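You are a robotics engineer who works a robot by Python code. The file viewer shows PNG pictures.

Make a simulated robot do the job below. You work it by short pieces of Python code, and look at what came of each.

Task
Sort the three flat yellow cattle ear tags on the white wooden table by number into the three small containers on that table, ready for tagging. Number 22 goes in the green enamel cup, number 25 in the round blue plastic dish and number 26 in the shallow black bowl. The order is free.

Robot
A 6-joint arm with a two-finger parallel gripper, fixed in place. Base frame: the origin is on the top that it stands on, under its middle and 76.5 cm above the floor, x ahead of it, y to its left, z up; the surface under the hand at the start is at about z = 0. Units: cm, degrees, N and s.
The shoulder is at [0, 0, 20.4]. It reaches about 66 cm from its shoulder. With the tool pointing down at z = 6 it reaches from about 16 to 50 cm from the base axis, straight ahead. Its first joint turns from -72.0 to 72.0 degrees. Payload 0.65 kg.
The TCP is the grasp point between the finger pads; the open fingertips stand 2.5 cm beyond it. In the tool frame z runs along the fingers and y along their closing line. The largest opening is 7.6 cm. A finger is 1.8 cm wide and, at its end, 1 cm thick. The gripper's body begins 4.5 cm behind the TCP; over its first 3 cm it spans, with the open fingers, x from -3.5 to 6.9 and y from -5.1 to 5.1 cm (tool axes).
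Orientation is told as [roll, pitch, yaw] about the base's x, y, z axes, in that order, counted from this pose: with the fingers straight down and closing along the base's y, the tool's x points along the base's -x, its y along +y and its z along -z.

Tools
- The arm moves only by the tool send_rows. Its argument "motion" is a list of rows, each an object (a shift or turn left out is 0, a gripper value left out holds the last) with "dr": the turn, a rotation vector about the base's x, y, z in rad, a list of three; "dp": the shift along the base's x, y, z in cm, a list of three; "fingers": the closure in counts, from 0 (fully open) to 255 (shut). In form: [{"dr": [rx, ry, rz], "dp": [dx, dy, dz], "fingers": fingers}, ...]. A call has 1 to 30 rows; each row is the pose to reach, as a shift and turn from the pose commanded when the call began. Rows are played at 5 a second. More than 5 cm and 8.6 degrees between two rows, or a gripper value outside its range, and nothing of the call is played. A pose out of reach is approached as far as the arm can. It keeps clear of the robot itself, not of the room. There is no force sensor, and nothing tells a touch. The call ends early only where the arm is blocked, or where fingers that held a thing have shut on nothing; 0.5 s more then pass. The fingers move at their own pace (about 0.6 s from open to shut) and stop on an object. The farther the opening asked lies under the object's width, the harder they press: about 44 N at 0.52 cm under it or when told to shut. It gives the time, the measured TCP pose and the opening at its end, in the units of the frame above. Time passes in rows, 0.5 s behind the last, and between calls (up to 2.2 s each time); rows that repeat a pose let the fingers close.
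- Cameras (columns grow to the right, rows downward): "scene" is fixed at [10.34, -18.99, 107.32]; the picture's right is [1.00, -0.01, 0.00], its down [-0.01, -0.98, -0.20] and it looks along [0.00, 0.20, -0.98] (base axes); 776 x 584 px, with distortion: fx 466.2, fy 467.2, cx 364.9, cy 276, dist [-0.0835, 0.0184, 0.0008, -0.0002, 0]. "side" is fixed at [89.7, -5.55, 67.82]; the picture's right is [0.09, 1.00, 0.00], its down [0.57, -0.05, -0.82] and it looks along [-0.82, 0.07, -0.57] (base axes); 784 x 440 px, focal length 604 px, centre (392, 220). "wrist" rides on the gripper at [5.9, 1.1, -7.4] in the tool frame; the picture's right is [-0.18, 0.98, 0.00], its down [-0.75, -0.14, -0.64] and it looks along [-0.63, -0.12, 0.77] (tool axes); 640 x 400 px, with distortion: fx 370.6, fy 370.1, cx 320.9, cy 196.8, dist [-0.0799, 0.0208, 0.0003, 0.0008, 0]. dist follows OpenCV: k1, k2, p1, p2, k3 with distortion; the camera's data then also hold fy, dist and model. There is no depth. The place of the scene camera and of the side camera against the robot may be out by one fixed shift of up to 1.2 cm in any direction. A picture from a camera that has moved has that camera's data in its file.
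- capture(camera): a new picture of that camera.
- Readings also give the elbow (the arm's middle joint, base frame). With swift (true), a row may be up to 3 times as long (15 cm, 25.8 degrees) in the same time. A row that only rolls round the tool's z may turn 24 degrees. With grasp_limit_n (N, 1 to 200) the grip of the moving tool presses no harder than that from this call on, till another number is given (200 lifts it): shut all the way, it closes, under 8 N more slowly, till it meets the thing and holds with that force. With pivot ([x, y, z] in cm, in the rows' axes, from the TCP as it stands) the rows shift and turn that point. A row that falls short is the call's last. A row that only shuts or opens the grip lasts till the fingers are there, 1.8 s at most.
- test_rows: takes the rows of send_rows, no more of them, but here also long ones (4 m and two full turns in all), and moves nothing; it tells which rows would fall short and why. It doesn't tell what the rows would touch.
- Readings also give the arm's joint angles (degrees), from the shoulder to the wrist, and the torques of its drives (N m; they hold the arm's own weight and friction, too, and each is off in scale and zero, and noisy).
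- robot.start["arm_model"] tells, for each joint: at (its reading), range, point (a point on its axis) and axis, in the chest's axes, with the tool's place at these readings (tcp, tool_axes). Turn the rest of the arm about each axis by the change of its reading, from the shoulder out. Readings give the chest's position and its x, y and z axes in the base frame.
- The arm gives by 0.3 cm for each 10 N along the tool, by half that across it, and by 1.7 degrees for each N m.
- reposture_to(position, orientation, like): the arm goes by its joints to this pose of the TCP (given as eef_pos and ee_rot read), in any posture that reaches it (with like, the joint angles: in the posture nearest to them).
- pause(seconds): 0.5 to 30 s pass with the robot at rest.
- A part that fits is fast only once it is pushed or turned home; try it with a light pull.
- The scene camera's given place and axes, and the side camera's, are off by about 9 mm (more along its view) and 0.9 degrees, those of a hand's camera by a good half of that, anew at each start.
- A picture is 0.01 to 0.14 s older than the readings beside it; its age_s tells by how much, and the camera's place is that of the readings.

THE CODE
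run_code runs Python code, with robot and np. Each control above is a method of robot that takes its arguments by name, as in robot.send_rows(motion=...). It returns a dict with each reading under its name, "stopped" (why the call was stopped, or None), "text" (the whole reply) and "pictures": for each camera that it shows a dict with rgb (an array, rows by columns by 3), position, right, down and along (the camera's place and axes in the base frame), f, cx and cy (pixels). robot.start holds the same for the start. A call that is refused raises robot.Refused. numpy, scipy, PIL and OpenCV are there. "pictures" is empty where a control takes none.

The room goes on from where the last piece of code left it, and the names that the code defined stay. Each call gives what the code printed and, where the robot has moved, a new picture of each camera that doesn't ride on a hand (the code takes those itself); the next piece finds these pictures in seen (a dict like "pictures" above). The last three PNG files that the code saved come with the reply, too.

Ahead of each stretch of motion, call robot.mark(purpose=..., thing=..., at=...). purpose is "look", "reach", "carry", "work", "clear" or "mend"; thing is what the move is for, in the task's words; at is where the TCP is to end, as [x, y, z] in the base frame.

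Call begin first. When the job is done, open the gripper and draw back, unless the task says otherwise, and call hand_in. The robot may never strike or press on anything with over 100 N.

Request:
begin()

```text
The code runs in /workdir/runs/start0.
time_s: 0.0
eef_pos: [21.49, 11.74, 27.21]
ee_rot: [0.2, 0.0, -0.1]
grip_width: 7.6
joint angles: [-28.5, -14.7, 0.0, 78.3, 0.1, 90.0, 28.5]
joint torques: [-0.38, -2.9, 0.09, -3.72, 0.08, 0.05, 0.0]
elbow: [-4.21, -2.28, 39.78]
chest position: [-0.0, 0.02, 20.41]
chest axes: [[1.0, 0.0, 0.0], [0.0, 1.0, 0.0], [0.0, 0.0, 1.0]]
at 0 s; pictures: scene, side
```

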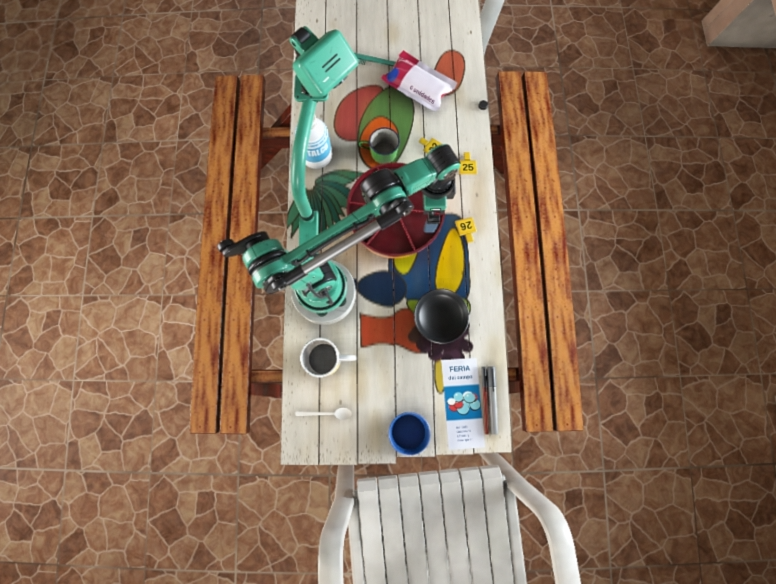

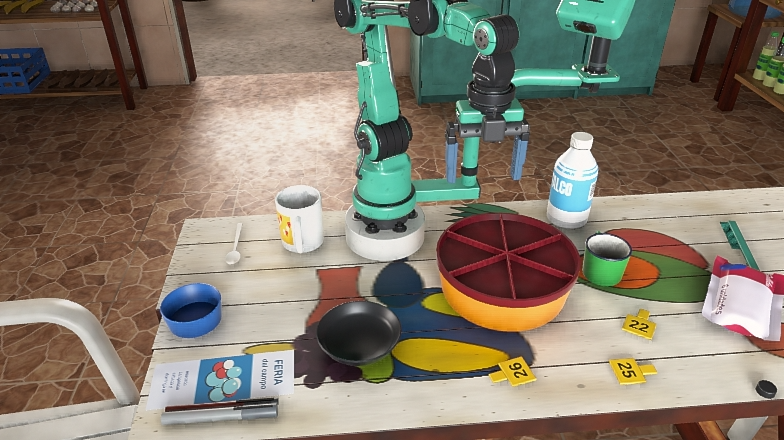

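```python
from PIL import Image
import cv2
print({k:v for k,v in robot.start.items() if k not in('pictures',)})
P=robot.start['pictures']
for k,v in P.items(): print(k,{a:b for a,b in v.items() if a!='rgb'})
w=robot.capture(camera='wrist')
W0=w['pictures']['wrist']
print({a:b for a,b in W0.items() if a!='rgb'})
Image.fromarray(W0['rgb']).resize((1280,800),Image.LANCZOS).save('w.png')
def crop(p,box,s,name):
    im=Image.fromarray(p['rgb']).crop(box); im.resize((im.width*s,im.height*s),Image.BICUBIC).save(name)
crop(P['scene'],(330,100,510,280),6,'a.png')
crop(P['side'],(440,200,740,420),4,'b.png')
```

```text
{'stopped': None, 'text': 'time_s: 0.0\neef_pos: [21.49, 11.74, 27.21]\nee_rot: [0.2, 0.0, -0.1]\ngrip_width: 7.6\njoint angles: [-28.5, -14.7, 0.0, 78.3, 0.1, 90.0, 28.5]\njoint torques: [-0.38, -2.9, 0.09, -3.72, 0.08, 0.05, 0.0]\nelbow: [-4.21, -2.28, 39.78]\nchest position: [-0.0, 0.02, 20.41]\nchest axes: [[1.0, 0.0, 0.0], [0.0, 1.0, 0.0], [0.0, 0.0, 1.0]]', 'time_s': 0.0, 'eef_pos': [21.49, 11.74, 27.21], 'ee_rot': [0.2, 0.0, -0.1], 'grip_width': 7.6, 'joint angles': [-28.5, -14.7, 0.0, 78.3, 0.1, 90.0, 28.5], 'joint torques': [-0.38, -2.9, 0.09, -3.72, 0.08, 0.05, 0.0], 'elbow': [-4.21, -2.28, 39.78], 'chest position': [-0.0, 0.02, 20.41], 'chest axes': [[1.0, 0.0, 0.0], [0.0, 1.0, 0.0], [0.0, 0.0, 1.0]], 'arm_model': {'at': [-28.5, -14.66, 0.0, 78.33, 0.05, 89.96, 28.48], 'range': [[-69.0, 69.0], [-52.0, 84.0], [0.0, 0.0], [28.0, 167.0], [-164.0, 164.0], [-115.0, 115.0], [-172.0, 172.0]], 'point': [[0.0, 0.0, -10.4], [0.0, 0.0, 0.0], [-1.33, -0.72, 5.81], [-4.45, -2.41, 19.35], [12.77, 6.93, 23.4], [21.55, 11.7, 23.4], [21.56, 11.71, 17.5]], 'axis': [[0.0, 0.0, -1.0], [0.0, 0.0, 0.0], [0.0, 0.0, 0.0], [0.0, 0.0, 0.0], [0.8789, 0.4771, 0.0], [-0.4771, 0.8789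, 0.0009], [0.0001, 0.0011, -1.0]], 'slides': [False, False, False, False, False, False, False], 'tcp': [21.56, 11.72, 6.8], 'tool_axes': [[-1.0, -0.0003, -0.0001], [-0.0002, 1.0, 0.0011], [0.0001, 0.0011, -1.0]]}}
scene {'position': array([ 10.34, -18.99, 107.32]), 'right': array([ 1.    , -0.0073,  0.    ]), 'down': array([-0.0071, -0.9792, -0.2029]), 'along': array([ 0.0015,  0.2028, -0.9792]), 'f': 466.2, 'cx': 364.9, 'cy': 276.0, 'fy': 467.2, 'dist': array([-0.0835,  0.0184,  0.0008, -0.0002,  0.    ]), 'model': 'radial', 'age_s': 0.044}
wrist {'position': array([15.76, 12.81, 34.68]), 'right': array([0.1849, 0.9828, 0.0015]), 'down': array([ 0.7525, -0.1425,  0.643 ]), 'along': array([ 0.6321, -0.1177, -0.7659]), 'f': 370.6, 'cx': 320.9, 'cy': 196.8, 'fy': 370.1, 'dist': array([-0.0799,  0.0208,  0.0003,  0.0008,  0.    ]), 'model': 'radial', 'age_s': 0.02}
side {'position': array([89.7 , -5.55, 67.82]), 'right': array([0.0898, 0.996 , 0.    ]), 'down': array([ 0.5656, -0.051 , -0.8231]), 'along': array([-0.8198,  0.0739, -0.5679]), 'f': 604.4, 'cx': 392.0, 'cy': 220.0, 'age_s': 0.023}
{'position': array([15.76, 12.81, 34.68]), 'right': array([0.1849, 0.9828, 0.0015]), 'down': array([ 0.7525, -0.1425,  0.643 ]), 'along': array([ 0.6321, -0.1177, -0.7659]), 'f': 370.6, 'cx': 320.9, 'cy': 196.8, 'fy': 370.1, 'dist': array([-0.0799,  0.0208,  0.0003,  0.0008,  0.    ]), 'model': 'radial', 'age_s': 0.02}
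at 0 s; pictures: w.png, a.png, b.png
```

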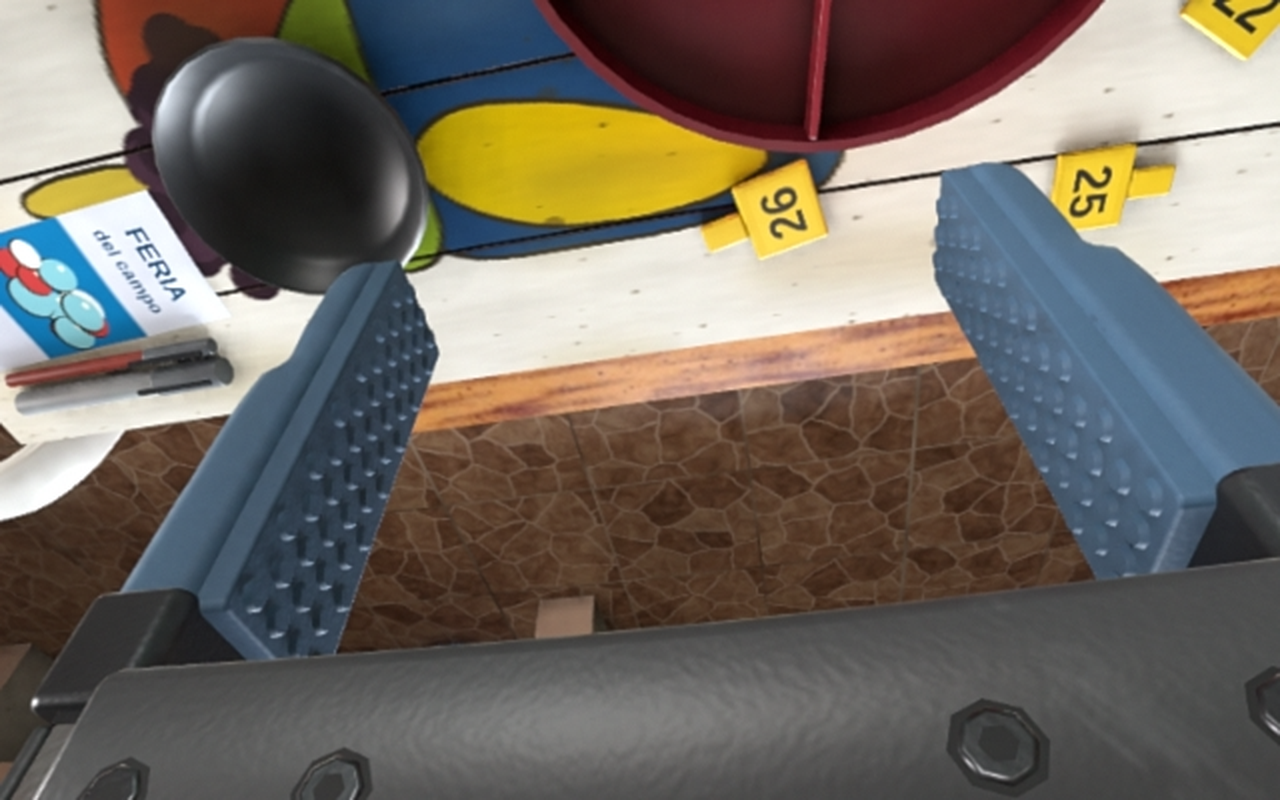

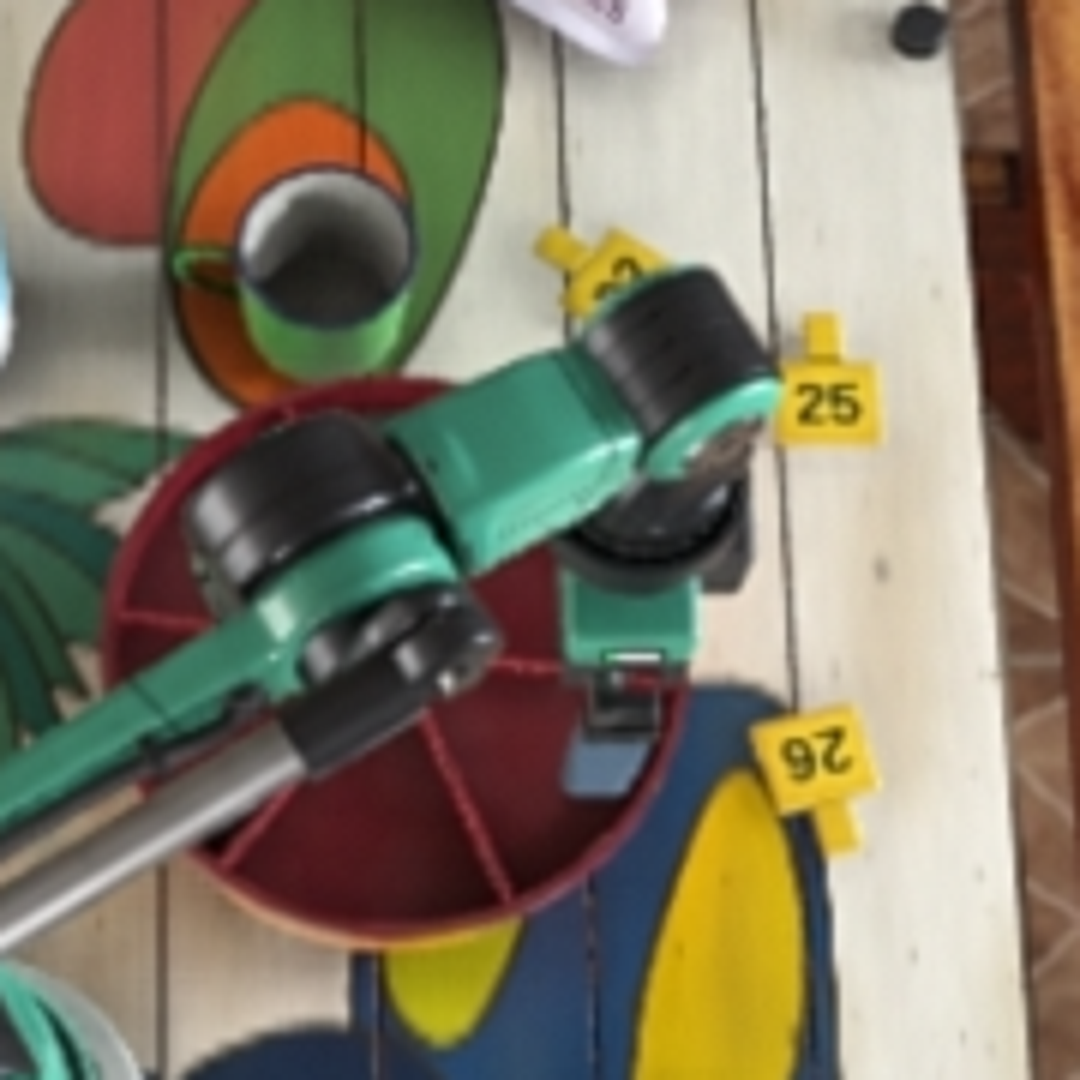

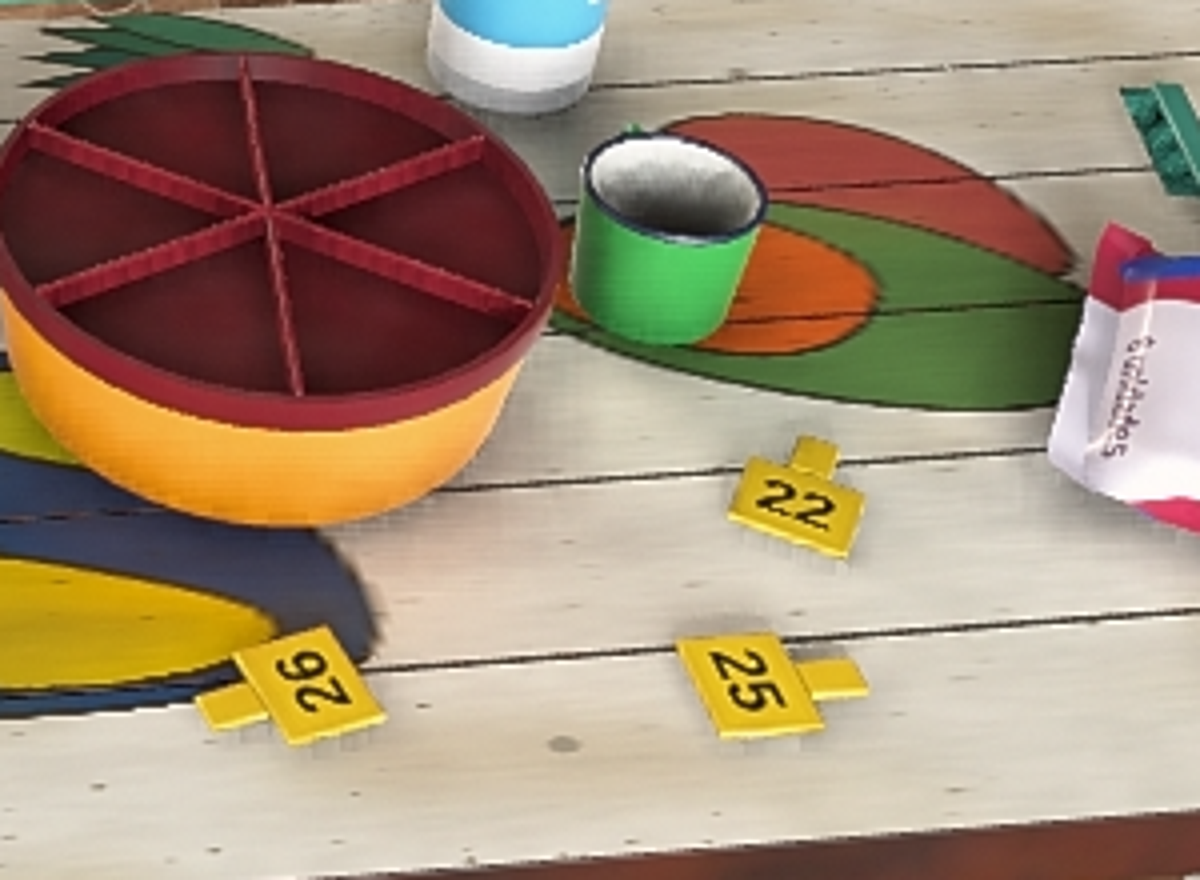

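```python
def KD(p):
    K=np.array([[p['f'],0,p['cx']],[0,p.get('fy',p['f']),p['cy']],[0,0,1.]])
    D=np.array(p.get('dist',np.zeros(5)),float)
    return K,D
def Rm(p):
    R=np.array([p['right'],p['down'],p['along']],float)
    u,s,v=np.linalg.svd(R); return u@v
def ray(p,uv):
    K,D=KD(p)
    n=cv2.undistortPoints(np.array([[uv]],float),K,D)[0,0]
    d=Rm(p).T@np.array([n[0],n[1],1]); return np.array(p['position'],float),d/np.linalg.norm(d)
def onz(p,uv,z=0):
    o,d=ray(p,uv); return o+d*(z-o[2])/d[2]
def proj(p,X):
    K,D=KD(p); X=np.atleast_2d(np.array(X,float))
    Xc=(X-p['position'])@Rm(p).T
    return cv2.projectPoints(Xc,np.zeros(3),np.zeros(3),K,D)[0][:,0]
def tri(obs):
    A=np.zeros((3,3));b=np.zeros(3)
    rs=[ray(p,uv) for p,uv in obs]
    for o,d in rs:
        M=np.eye(3)-np.outer(d,d);A+=M;b+=M@o
    X=np.linalg.solve(A,b)
    return X,[round(float(np.linalg.norm(np.cross(X-o,d))),2) for o,d in rs]
np.set_printoptions(precision=2,suppress=True)
S0,D0=P['scene'],P['side']
sa=lambda u,v:(330+(u+.5)/6-.5,100+(v+.5)/6-.5)
sb=lambda u,v:(440+(u+.5)/4-.5,200+(v+.5)/4-.5)
sw=lambda u,v:((u+.5)/2-.5,(v+.5)/2-.5)
pts={'26a':(sa(750,724),sb(329,626),sw(805,159)),'26b':(sa(855,703),sb(386,716),sw(828,233)),'26c':(sa(881,788),sb(290,742),sw(760,259)),'26d':(sa(778,814),sb(234,653),sw(732,188)),
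'25a':(sa(779,445),sb(677,638),sw(1058,154)),'25b':(sa(882,444),sb(720,737),sw(1052,232)),'25c':(sa(877,362),sb(824,729),sw(1118,225)),'25d':(sa(777,362),sb(776,633),sw(1137,144))}
for k,(a,b,c) in pts.items():
    print(k,onz(S0,a,.3),onz(D0,b,.3),onz(W0,c,.3),tri([(S0,a),(D0,b),(W0,c)]))
for k,b in {'22a':(752,456),'22b':(728,515),'22c':(845,558),'22d':(866,495),'n1':(802,435),'n2':(839,445)}.items(): print(k,onz(D0,sb(*b),.3))
print(onz(W0,sw(1181,14),.3),onz(W0,sw(1244,58),.3))
print(onz(S0,sa(617,228),.3),onz(S0,sa(533,247),.3),onz(S0,sa(555,225),.3))
crop(P['scene'],(360,270,520,470),5,'a.png')
crop(P['side'],(130,250,430,430),4,'b.png')
```

```text
26a [32.26 16.75  0.3 ] [29.37 19.23  0.3 ] [31.01 17.98  0.3 ] (array([31.2 , 17.57,  1.67]), [1.49, 1.1, 0.76])
26b [36.58 17.62  0.3 ] [33.72 20.12  0.3 ] [35.24 18.94  0.3 ] (array([35.41, 18.5 ,  1.54]), [1.54, 1.11, 0.82])
26c [37.42 14.05  0.3 ] [34.56 16.42  0.3 ] [36.13 15.34  0.3 ] (array([36.25, 14.95,  1.54]), [1.54, 1.07, 0.8])
26d [33.2  12.98  0.3 ] [30.34 15.41  0.3 ] [31.88 14.34  0.3 ] (array([32.09, 13.94,  1.55]), [1.57, 1.08, 0.8])
25a [34.09 28.82  0.3 ] [31.09 31.85  0.3 ] [32.84 30.29  0.3 ] (array([33.02, 29.57,  1.76]), [1.53, 1.3, 0.83])
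25b [38.39 28.87  0.3 ] [35.7  31.59  0.3 ] [37.21 30.64  0.3 ] (array([37.3 , 29.72,  1.55]), [1.56, 1.05, 0.85])
25c [38.42 32.55  0.3 ] [35.69 35.41  0.3 ] [37.39 34.12  0.3 ] (array([37.39, 33.24,  1.66]), [1.44, 1.16, 0.77])
25d [34.22 32.54  0.3 ] [31.19 35.59  0.3 ] [32.95 34.15  0.3 ] (array([33.13, 33.22,  1.8 ]), [1.53, 1.25, 0.86])
22a [22.01 38.56  0.3 ]
22b [25.13 36.27  0.3 ]
22c [27.75 39.8   0.3 ]
22d [24.55 42.13  0.3 ]
n1 [21.01 41.08  0.3 ]
n2 [21.71 42.32  0.3 ]
[27.04 34.83  0.3 ] [29.47 38.28  0.3 ]
[27.8  38.66  0.3 ] [24.23 37.78  0.3 ] [25.19 38.8   0.3 ]
at 0 s; pictures: a.png, b.png
```

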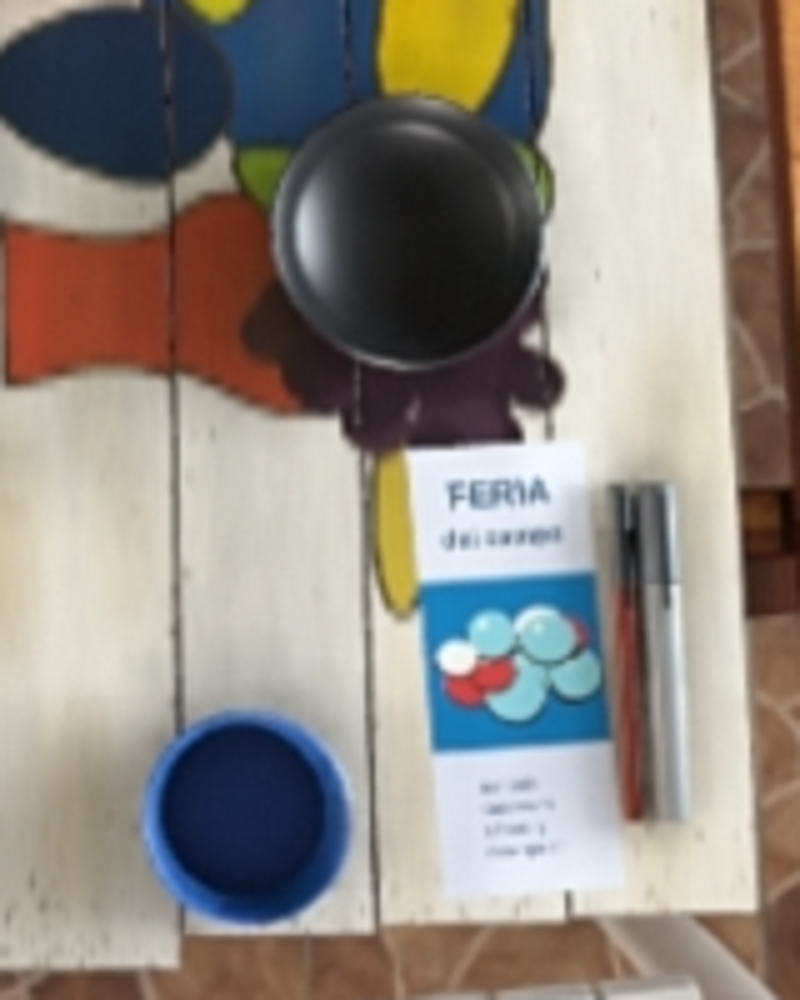

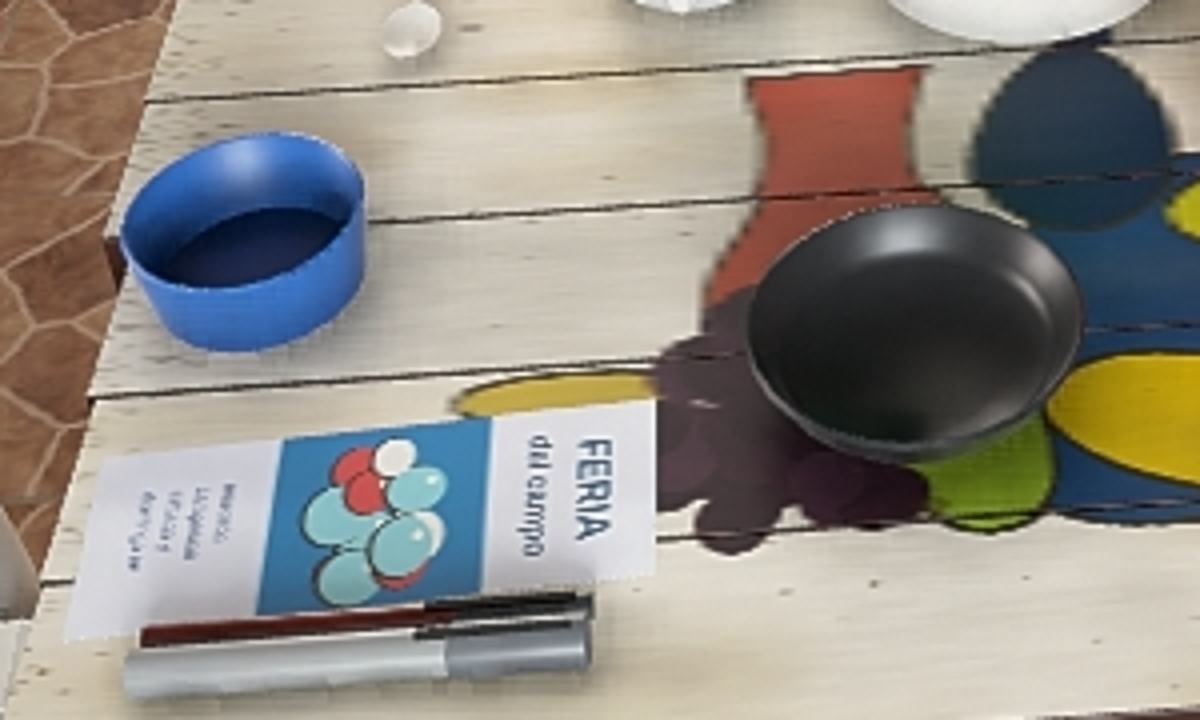

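```python
from scipy.spatial.transform import Rotation as Rot
R0=np.diag([-1.,1,-1])
def toolR(rot): return Rot.from_euler('xyz',rot,degrees=True).as_matrix()@R0
def overlay(p,box,s,lines,name,pts=None):
    im=Image.fromarray(p['rgb']).crop(box); im=np.array(im.resize((im.width*s,im.height*s),Image.BICUBIC))
    for L in lines:
        q=(proj(p,L)-box[:2]+.5)*s-.5
        cv2.polylines(im,[np.round(q*16).astype(np.int32)],True,(255,0,255),1,cv2.LINE_AA,4)
    Image.fromarray(im).save(name)
def circ(c,r): 
    t=np.linspace(0,2*np.pi,60); return np.c_[c[0]+r*np.cos(t),c[1]+r*np.sin(t),c[2]+0*t]
def fingers(pos,rot,w):
    R=toolR(rot);L=[]
    for s in(1,-1):
        L.append(np.array([[.9,s*w/2,2.5],[-.9,s*w/2,2.5],[-.9,s*w/2,-2.5],[.9,s*w/2,-2.5]])@R.T+pos)
        L.append(np.array([[.9,s*w/2,2.5],[-.9,s*w/2,2.5],[-.9,s*(w/2+1),2.5],[.9,s*(w/2+1),2.5]])@R.T+pos)
    return L
F=fingers(robot.start['eef_pos'],robot.start['ee_rot'],7.6)
overlay(W0,(0,0,640,400),2,F,'w.png')
overlay(D0,(330,90,560,280),5,F+[circ((0,0,0),7.3)],'a.png')
overlay(S0,(280,170,480,340),6,F+[circ((0,0,0),7.3)],'b.png')
```

```text
at 0 s; pictures: w.png, a.png, b.png
```

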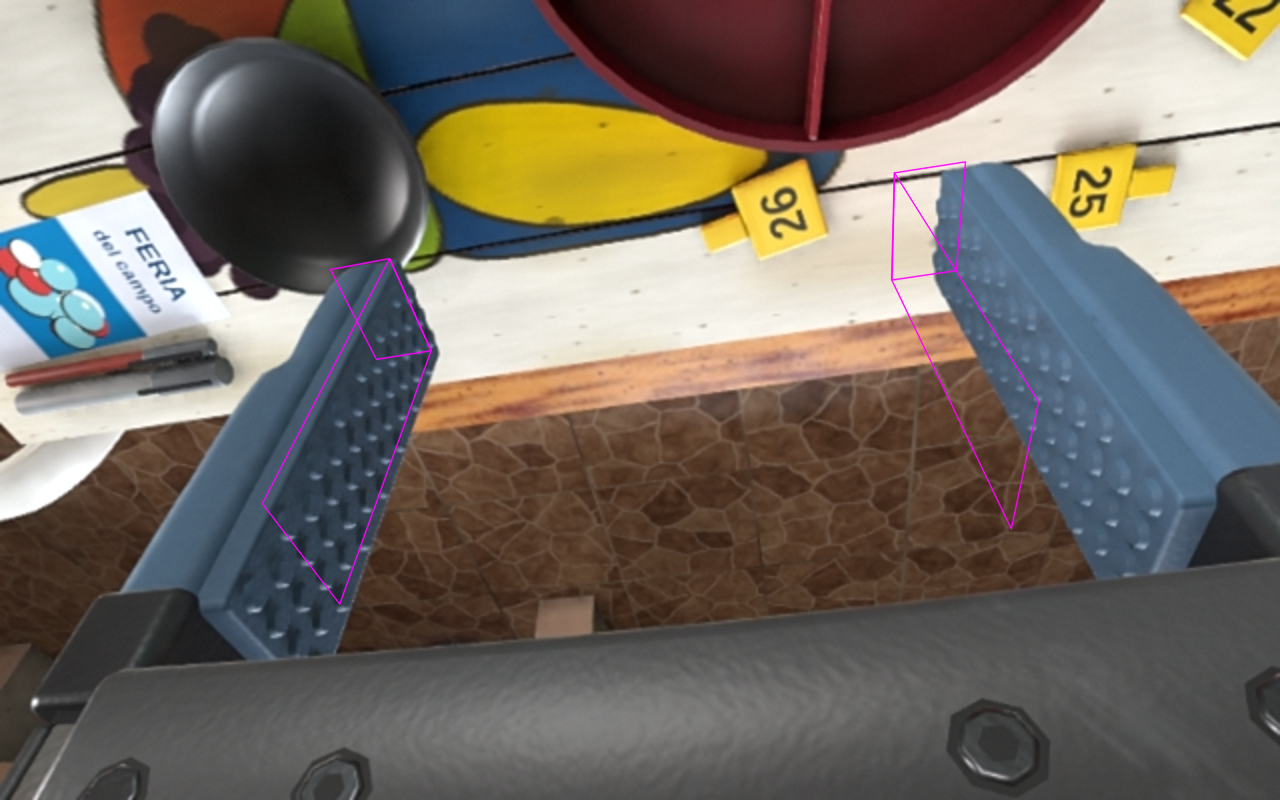

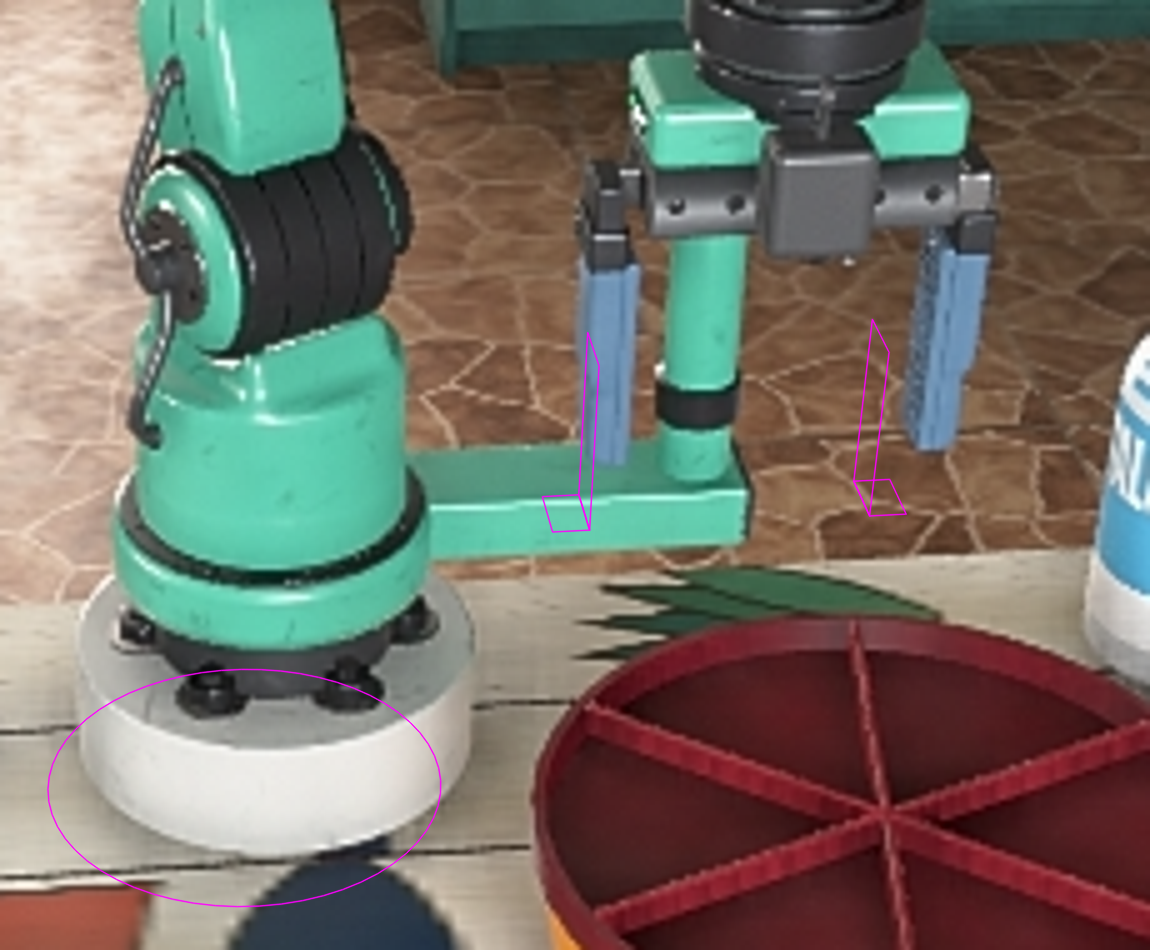

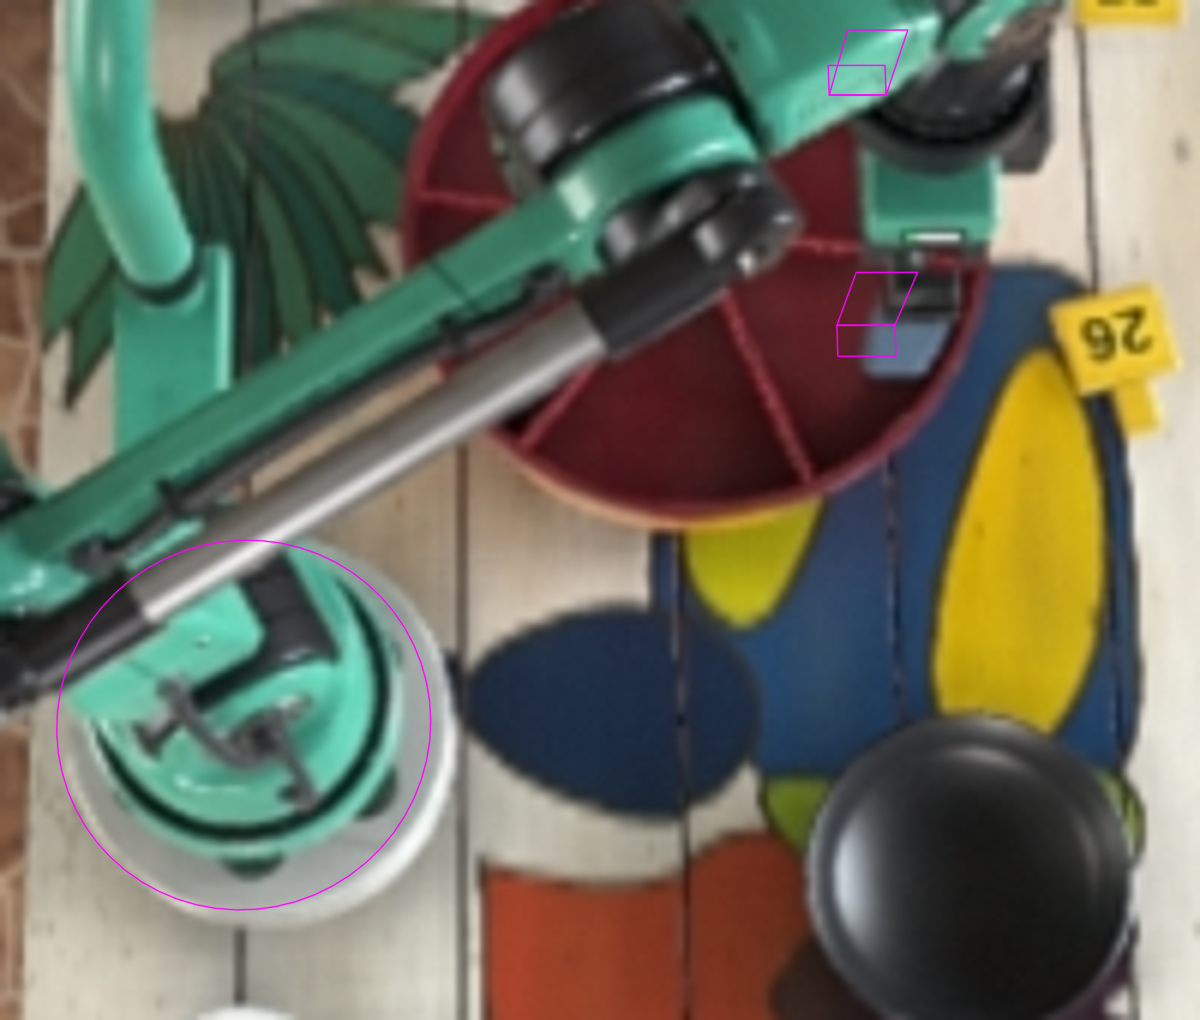

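```python
from scipy.optimize import least_squares
def cr(x0,y0,s): return lambda u,v:(x0+(u+.5)/s-.5,y0+(v+.5)/s-.5)
sa2=cr(360,270,5); sb2=cr(130,250,4); sb3=cr(330,90,5); sa3=cr(280,170,6)
W0['pos']=np.array(robot.start['eef_pos']);W0['rot']=np.array(robot.start['ee_rot'])
S0['cam']='scene';D0['cam']='side';W0['cam']='wrist'
CI={'scene':0,'side':1,'wrist':2}
def fix(p,c=None):
    c=CAL if c is None else c
    d=c[CI[p['cam']]]; q=dict(p); t=d[:3]; r=np.radians(d[3:])
    if p['cam']=='wrist':
        T=toolR(p['rot']); t=T@t; r=T@r
    R=Rm(p)@Rot.from_rotvec(r).as_matrix().T
    q['position']=p['position']+t;q['right'],q['down'],q['along']=R
    return q
# free points: name->(zprior,zsig,[(pic,uv)])
FP={}
for k,(a,b,c) in pts.items():
    FP[k]=(.35,.1,[(S0,a),(D0,b)]+([(W0,c)] if k!='25b' else []))
FP['f1']=(.05,.05,[(S0,sa2(408,450)),(D0,sb2(656,399)),(W0,sw(145,190))])
FP['f2']=(.05,.05,[(S0,sa2(583,441)),(D0,sb2(654,574)),(W0,sw(229,317))])
FP['f3']=(.05,.05,[(S0,sa2(622,889)),(D0,sb2(64,641))])
FP['f4']=(.05,.05,[(S0,sa2(443,899)),(D0,sb2(104,459))])
FP['v1']=(0,.05,[(S0,sa2(6,226)),(D0,sb2(925,66))])
FP['v2']=(0,.05,[(S0,sa2(8,383)),(D0,sb2(748,77))])
FP['knot']=(0,.05,[(S0,sa(881,570)),(D0,sb(564,744))])
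FP['22b']=(.35,.1,[(D0,sb(728,513)),(W0,sw(1181,14))])
FP['22c']=(.35,.1,[(D0,sb(845,556)),(W0,sw(1244,58))])
FP['22d']=(.35,.1,[(D0,sb(866,495)),(S0,sa(617,228))])
# tool points: (pic,pos,rot,w,(x,sign,extra,z),uv)
p0,r0=W0['pos'],W0['rot']
TP=[(W0,p0,r0,7.6,(.9,-1,0,2.5),sw(399,261)),(W0,p0,r0,7.6,(-.9,-1,0,2.5),sw(438,351)),(W0,p0,r0,7.6,(.9,1,0,2.5),sw(942,171)),(W0,p0,r0,7.6,(-.9,1,0,2.5),sw(936,279)),
(D0,p0,r0,7.6,(-.9,-1,0,2.5),sb3(626,464)),(D0,p0,r0,7.6,(-.9,-1,1,2.5),sb3(590,465)),(D0,p0,r0,7.6,(-.9,1,0,2.5),sb3(919,450)),(D0,p0,r0,7.6,(-.9,1,1,2.5),sb3(954,448)),
(S0,p0,r0,7.6,(.9,-1,1,2.5),sa3(866,377)),(S0,p0,r0,7.6,(-.9,-1,1,2.5),sa3(927,377))]
BASE=[(D0,sb3(*uv)) for uv in[(84,757),(130,815),(200,845),(280,853),(350,841),(420,808),(466,755)]]+[(S0,sa3(*uv)) for uv in[(456,730),(440,810),(390,880),(330,915),(260,927),(200,915)]]
def solve():
    names=list(FP)
    X0=np.array([onz(FP[k][2][-1][0],FP[k][2][-1][1],FP[k][0]) for k in names])
    def res(x,show=False):
        c=x[:18].reshape(3,6); g,rb,zt=x[18:21]; X=x[21:].reshape(-1,3); r=[]
        cache={}
        def fx(p):
            if id(p) not in cache: cache[id(p)]=fix(p,c)
            return cache[id(p)]
        r+=list(c[0,:3]/.9)+list(c[0,3:]/.6)+list(c[1,:3]/.9)+list(c[1,3:]/.6)+list(c[2,:3]/.35)+list(c[2,3:]/.35)+[g/.15,(rb-7.4)/.5,zt/.15]
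        for k,Xi in zip(names,X):
            z,zs,ob=FP[k]; r.append((Xi[2]-z-zt)/zs)
            e=[(proj(fx(p),Xi)[0]-uv) for p,uv in ob]
            if show: print(k,Xi,np.round(np.linalg.norm(e,axis=1),1))
            for (p,uv),ei in zip(ob,e): r+=list(ei/(1.0 if p['cam']=='wrist' else .5))
        for p,pos,rot,w,(a,s,ex,z),uv in TP:
            Xi=toolR(rot)@np.array([a,s*(w/2+g+ex),z])+pos
            e=proj(fx(p),Xi)[0]-uv
            if show: print('tp',p['cam'],e)
            r+=list(e/(1.5 if p['cam']=='wrist' else .6))
        for p,uv in BASE: r.append((np.linalg.norm(onz(fx(p),uv,0)[:2])-rb)/.2)
        return np.array(r)
    s=least_squares(res,np.r_[np.zeros(18),0,7.4,0,X0.ravel()],loss='soft_l1',f_scale=2)
    res(s.x,True); print(s.x[:18].reshape(3,6),s.x[18:21],s.cost)
    return s.x[:18].reshape(3,6),dict(zip(names,s.x[21:].reshape(-1,3)))
CAL,XP=solve()
```

```text
26a [31.18 17.4   0.19] [0.3 0.1 0.6]
26b [35.4  18.31  0.2 ] [0.1 0.1 0.3]
26c [36.24 14.72  0.23] [0.1 0.2 0.3]
26d [32.08 13.73  0.17] [0.1 0.1 0.2]
25a [32.96 29.57  0.21] [0.2 0.4 0.8]
25b [37.3  29.48  0.17] [0.4 0.3]
25c [37.34 33.18  0.21] [0.3 0.4 1. ]
25d [33.04 33.26  0.21] [0.3 0.1 0.4]
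f1 [ 26.54 -15.5   -0.09] [0.2 0.  0.4]
f2 [ 34.55 -15.22  -0.08] [0.2 0.1 0.4]
f3 [ 35.43 -34.69  -0.1 ] [0.5 0.3]
f4 [ 27.52 -35.11  -0.1 ] [0.4 0.3]
v1 [ 8.36 -4.88 -0.14] [0.9 0.6]
v2 [  8.4  -12.35  -0.13] [0.3 0.3]
knot [36.9  24.16 -0.14] [0.1 0.1]
22b [27.15 33.9   0.23] [0.1 0.3]
22c [29.61 37.37  0.18] [0.1 0.2]
22d [26.72 39.47  0.21] [0.2 0.3]
tp wrist [-0.81 -1.42]
tp wrist [0.99 1.38]
tp wrist [ 0.37 -1.11]
tp wrist [-0.61  1.01]
tp side [0.14 0.34]
tp side [-0.19  0.55]
tp side [-0.26 -0.02]
tp side [ 0.16 -0.03]
tp scene [0.21 0.04]
tp scene [-0.22 -0.02]
[[-0.12  0.31 -0.32  0.27  0.53 -0.03]
 [-0.57 -0.52 -1.1  -0.43 -0.69  0.12]
 [-0.13 -0.37  0.5   0.37 -0.33 -0.06]] [ 0.09  7.19 -0.14] 16.80478836507208
at 0 s; pictures: none, as the robot has not moved
```

```python
def fitcirc(obs,x0):
    def res(x): return [np.linalg.norm(onz(fix(p),uv,x[2])[:2]-x[:2])-x[3] for p,uv in obs]
    s=least_squares(res,x0); print(s.x,np.abs(s.fun).max()); return s.x
cup=fitcirc([(S0,sa(*u)) for u in[(236,250),(325,162),(416,245),(325,333),(262,188),(392,187)]]+[(D0,sb(*u)) for u in[(582,172),(660,131),(769,200),(700,245),(620,222),(735,152)]],[14,33,6,3.4])
blue=fitcirc([(S0,sa2(*u)) for u in[(143,818),(247,709),(353,818),(247,924)]]+[(D0,sb2(*u)) for u in[(121,240),(275,131),(365,190),(205,290),(300,264),(180,160)]],[19,-31,4,4.5])
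black=fitcirc([(S0,sa2(*u)) for u in[(272,232),(408,94),(544,232),(408,369)]]+[(D0,sb2(*u)) for u in[(748,325),(920,204),(1085,315),(910,447)]]+[(W0,sw(*u)) for u in[(152,130),(250,38),(427,200),(200,235),(370,85)]],[26,-5,3,6])
tray=fitcirc([(S0,sa(*u)) for u in[(100,650),(385,373),(690,690),(400,935),(600,855)]]+[(D0,sb(*u)) for u in[(250,52),(562,250),(300,403),(100,352),(480,362),(480,125)]]+[(W0,sw(*u)) for u in[(540,10),(810,152),(1090,15),(680,125),(950,118)]],[18,15,8,11])
C=[circ(c[:3],c[3]) for c in(cup,blue,black,tray)]
overlay(fix(D0),(560,210,680,350),9,C+[circ((*cup[:2],-.1),3.2)],'a.png')
overlay(fix(S0),(350,110,450,180),12,C+[circ((*cup[:2],-.1),3.2)],'b.png')
crop(W0,(330,55,610,145),5,'w.png')
```

```text
[14.28 35.64  5.86  3.71] 0.17853519911905913
[ 18.65 -31.03   3.51   4.41] 0.20634296550734899
[26.47 -5.81  3.03  6.12] 0.11054798006369992
[16.55 18.06  7.7  11.06] 0.20446223749215697
at 0 s; pictures: a.png, b.png, w.png
```

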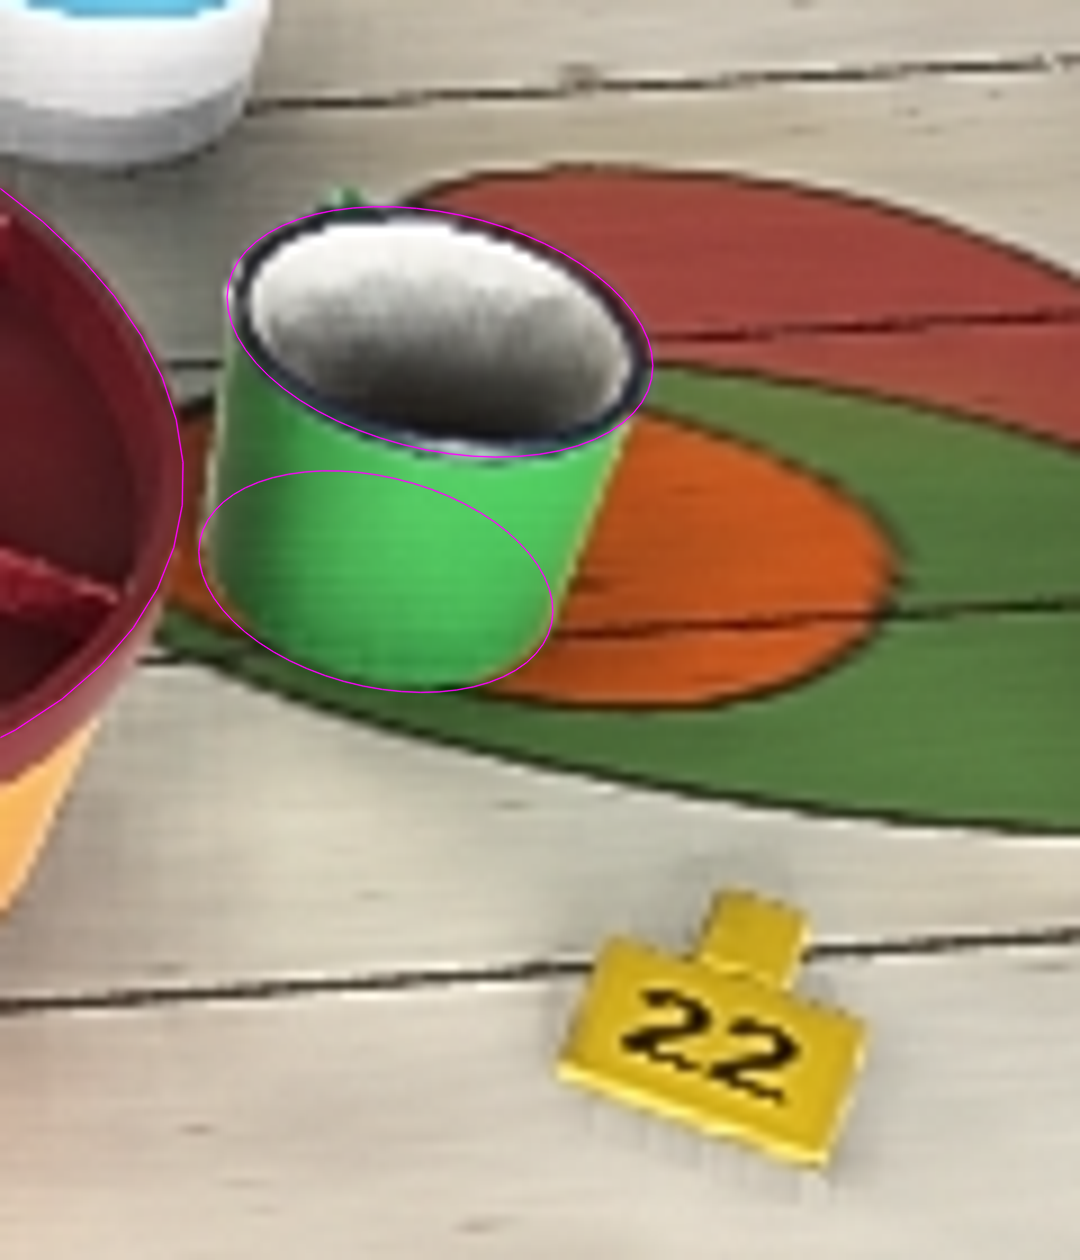

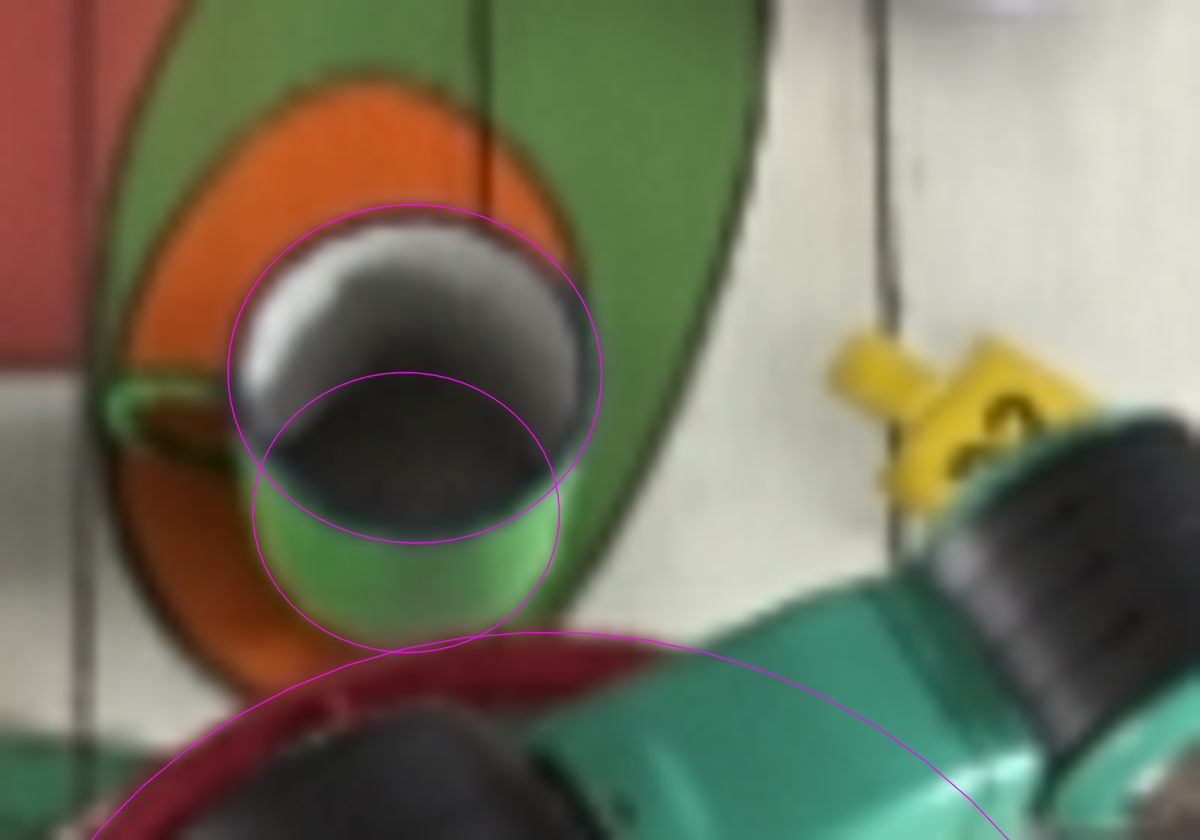

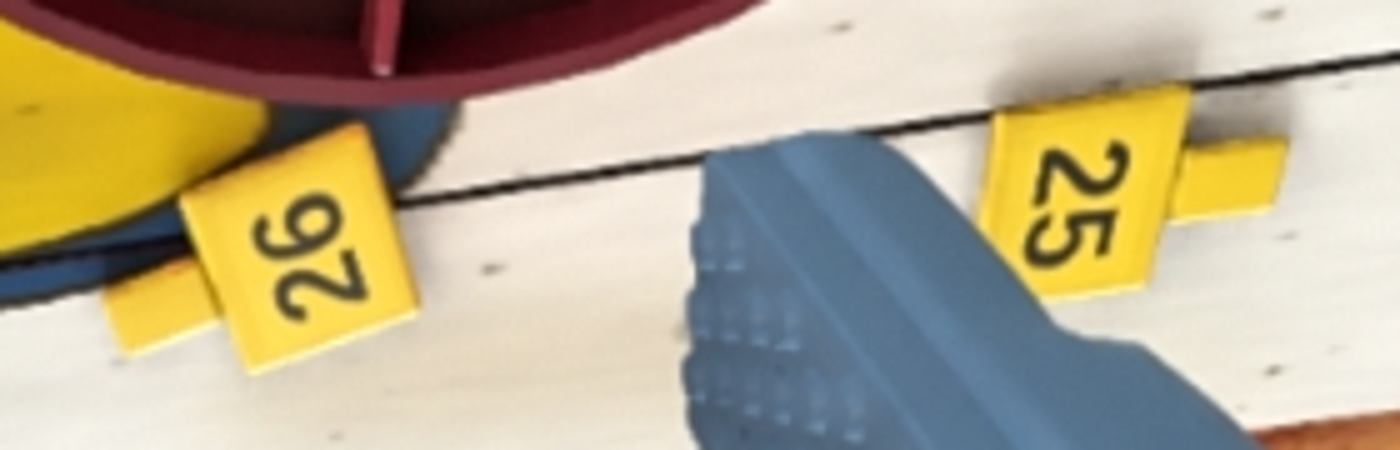

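```python
from scipy.spatial.transform import Slerp
from scipy.interpolate import BSpline
CMD={'p':np.array([21.5,11.72,27.2]),'R':Rot.identity(),'f':0}
def cnt(w): return int(round(255*(1-w/7.6)))
def yawR(y): return Rot.from_euler('z',y,degrees=True)
def plan(ctrl,R=None,f=None,v=4.2,wdeg=7.8,rspan=(0,1),fspan=(0,.7),nmin=2):
    Pn=np.array([CMD['p']]+[np.array(c,float) for c in ctrl]); k=min(2,len(Pn)-1); n=len(Pn)
    t=np.r_[[0]*k,np.linspace(0,1,n-k+1),[1]*k]; Q=BSpline(t,Pn,k)(np.linspace(0,1,600))
    s=np.r_[0,np.cumsum(np.linalg.norm(np.diff(Q,axis=0),axis=1))]; L=max(s[-1],1e-6); s=s/L
    R=CMD['R'] if R is None else R; f=CMD['f'] if f is None else f
    sl=Slerp([0,1],Rot.concatenate([CMD['R'],R]))
    for N in range(nmin,31):
        i=np.arange(N)+.5; w=np.minimum(1,np.minimum(i+.5,N-i+.5)/3); u=np.cumsum(w)/w.sum()
        ps=np.c_[[np.interp(u,s,Q[:,j]) for j in range(3)]].T
        Rs=sl(np.clip((u-rspan[0])/(rspan[1]-rspan[0]),0,1))
        dp=np.linalg.norm(np.diff(np.vstack([CMD['p'],ps]),axis=0),axis=1).max()
        al=Rot.concatenate([CMD['R'],Rs]); da=np.degrees((al[1:]*al[:-1].inv()).magnitude()).max()
        if dp<=v and da<=wdeg: break
    fs=CMD['f']+(f-CMD['f'])*np.clip((u-fspan[0])/(fspan[1]-fspan[0]),0,1)
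    return [(ps[i],Rs[i],int(round(fs[i]))) for i in range(N)]
def rows(pl): return [{'dp':(p-CMD['p']).tolist(),'dr':(R*CMD['R'].inv()).as_rotvec().tolist(),'fingers':f} for p,R,f in pl]
def run(pl,**kw):
    global LAST
    r=robot.send_rows(motion=rows(pl),**kw); LAST=r
    CMD['p'],CMD['R'],CMD['f']=np.array(pl[-1][0]),pl[-1][1],pl[-1][2]
    print(len(pl),'rows; cmd',CMD['p'],CMD['R'].as_euler('xyz',degrees=True),'|',r['stopped'],r['time_s'],r['eef_pos'],r['ee_rot'],r['grip_width'],r['joint angles'],r['joint torques'])
    return r
def grab(cam='wrist'):
    r=robot.capture(camera=cam); p=r['pictures'][cam]; p['cam']=cam
    p['pos']=np.array(r.get('eef_pos',LAST['eef_pos']));p['rot']=np.array(r.get('ee_rot',LAST['ee_rot']));p['w']=r.get('grip_width',LAST['grip_width'])
    return p
def tagpoly(c,ang,z,W=4.3,H=3.7,nw=1.5,nl=2.1):
    a=np.radians(ang);u=np.array([np.cos(a),np.sin(a)]);v=np.array([-u[1],u[0]])
    L=[(-H/2,-W/2),(H/2,-W/2),(H/2,-nw/2),(H/2+nl,-nw/2),(H/2+nl,nw/2),(H/2,nw/2),(H/2,W/2),(-H/2,W/2)]
    return np.array([[*(np.array(c[:2])+x*u+y*v),z] for x,y in L])
pl=plan([(33.8,15.8,21),(33.8,15.8,7.0)],yawR(-76.8),cnt(6.2),rspan=(0,.85))
for p,R,f in pl: print(p,R.as_euler('xyz',degrees=True),f)
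print(robot.test_rows(motion=rows(pl))['text'])
robot.mark(purpose='reach',thing='ear tag number 26',at=[33.8,15.8,2.55])
run(pl)
W1=grab()
overlay(fix(W1),(0,0,640,400),2,[tagpoly((33.73,16.04),-76.8,.2)]+fingers(W1['pos'],W1['rot'],W1['w']),'w.png')
```

```text
[22.1  11.92 26.89] [ 0.    0.   -2.51] 2
[23.29 12.31 26.22] [ 0.    0.   -7.53] 6
[25.   12.88 25.1 ] [  0.     0.   -15.06] 11
[26.62 13.42 23.84] [  0.     0.   -22.59] 17
[28.13 13.92 22.42] [  0.     0.   -30.12] 22
[29.48 14.37 20.85] [  0.     0.   -37.65] 28
[30.67 14.76 19.13] [  0.     0.   -45.18] 34
[31.68 15.1  17.29] [  0.     0.   -52.71] 39
[32.48 15.36 15.34] [  0.     0.   -60.24] 45
[33.08 15.56 13.31] [  0.     0.   -67.76] 47
[33.49 15.7  11.23] [  0.     0.   -75.29] 47
[33.73 15.78  9.12] [  0.    0.  -76.8] 47
[33.79 15.8   7.71] [  0.    0.  -76.8] 47
[33.8 15.8  7. ] [  0.    0.  -76.8] 47
every row is in reach
14 rows; cmd [33.8 15.8  7. ] [  0.    0.  -76.8] | None 3.2 [33.88, 15.89, 6.98] [0.0, 0.0, -76.7] 6.3 [-25.1, 36.9, 0.0, 129.9, 0.0, 90.0, 101.8] [-0.71, -7.24, 0.03, -3.21, 0.08, 0.05, 0.01]
at 3 s; pictures: scene, side, w.png
```

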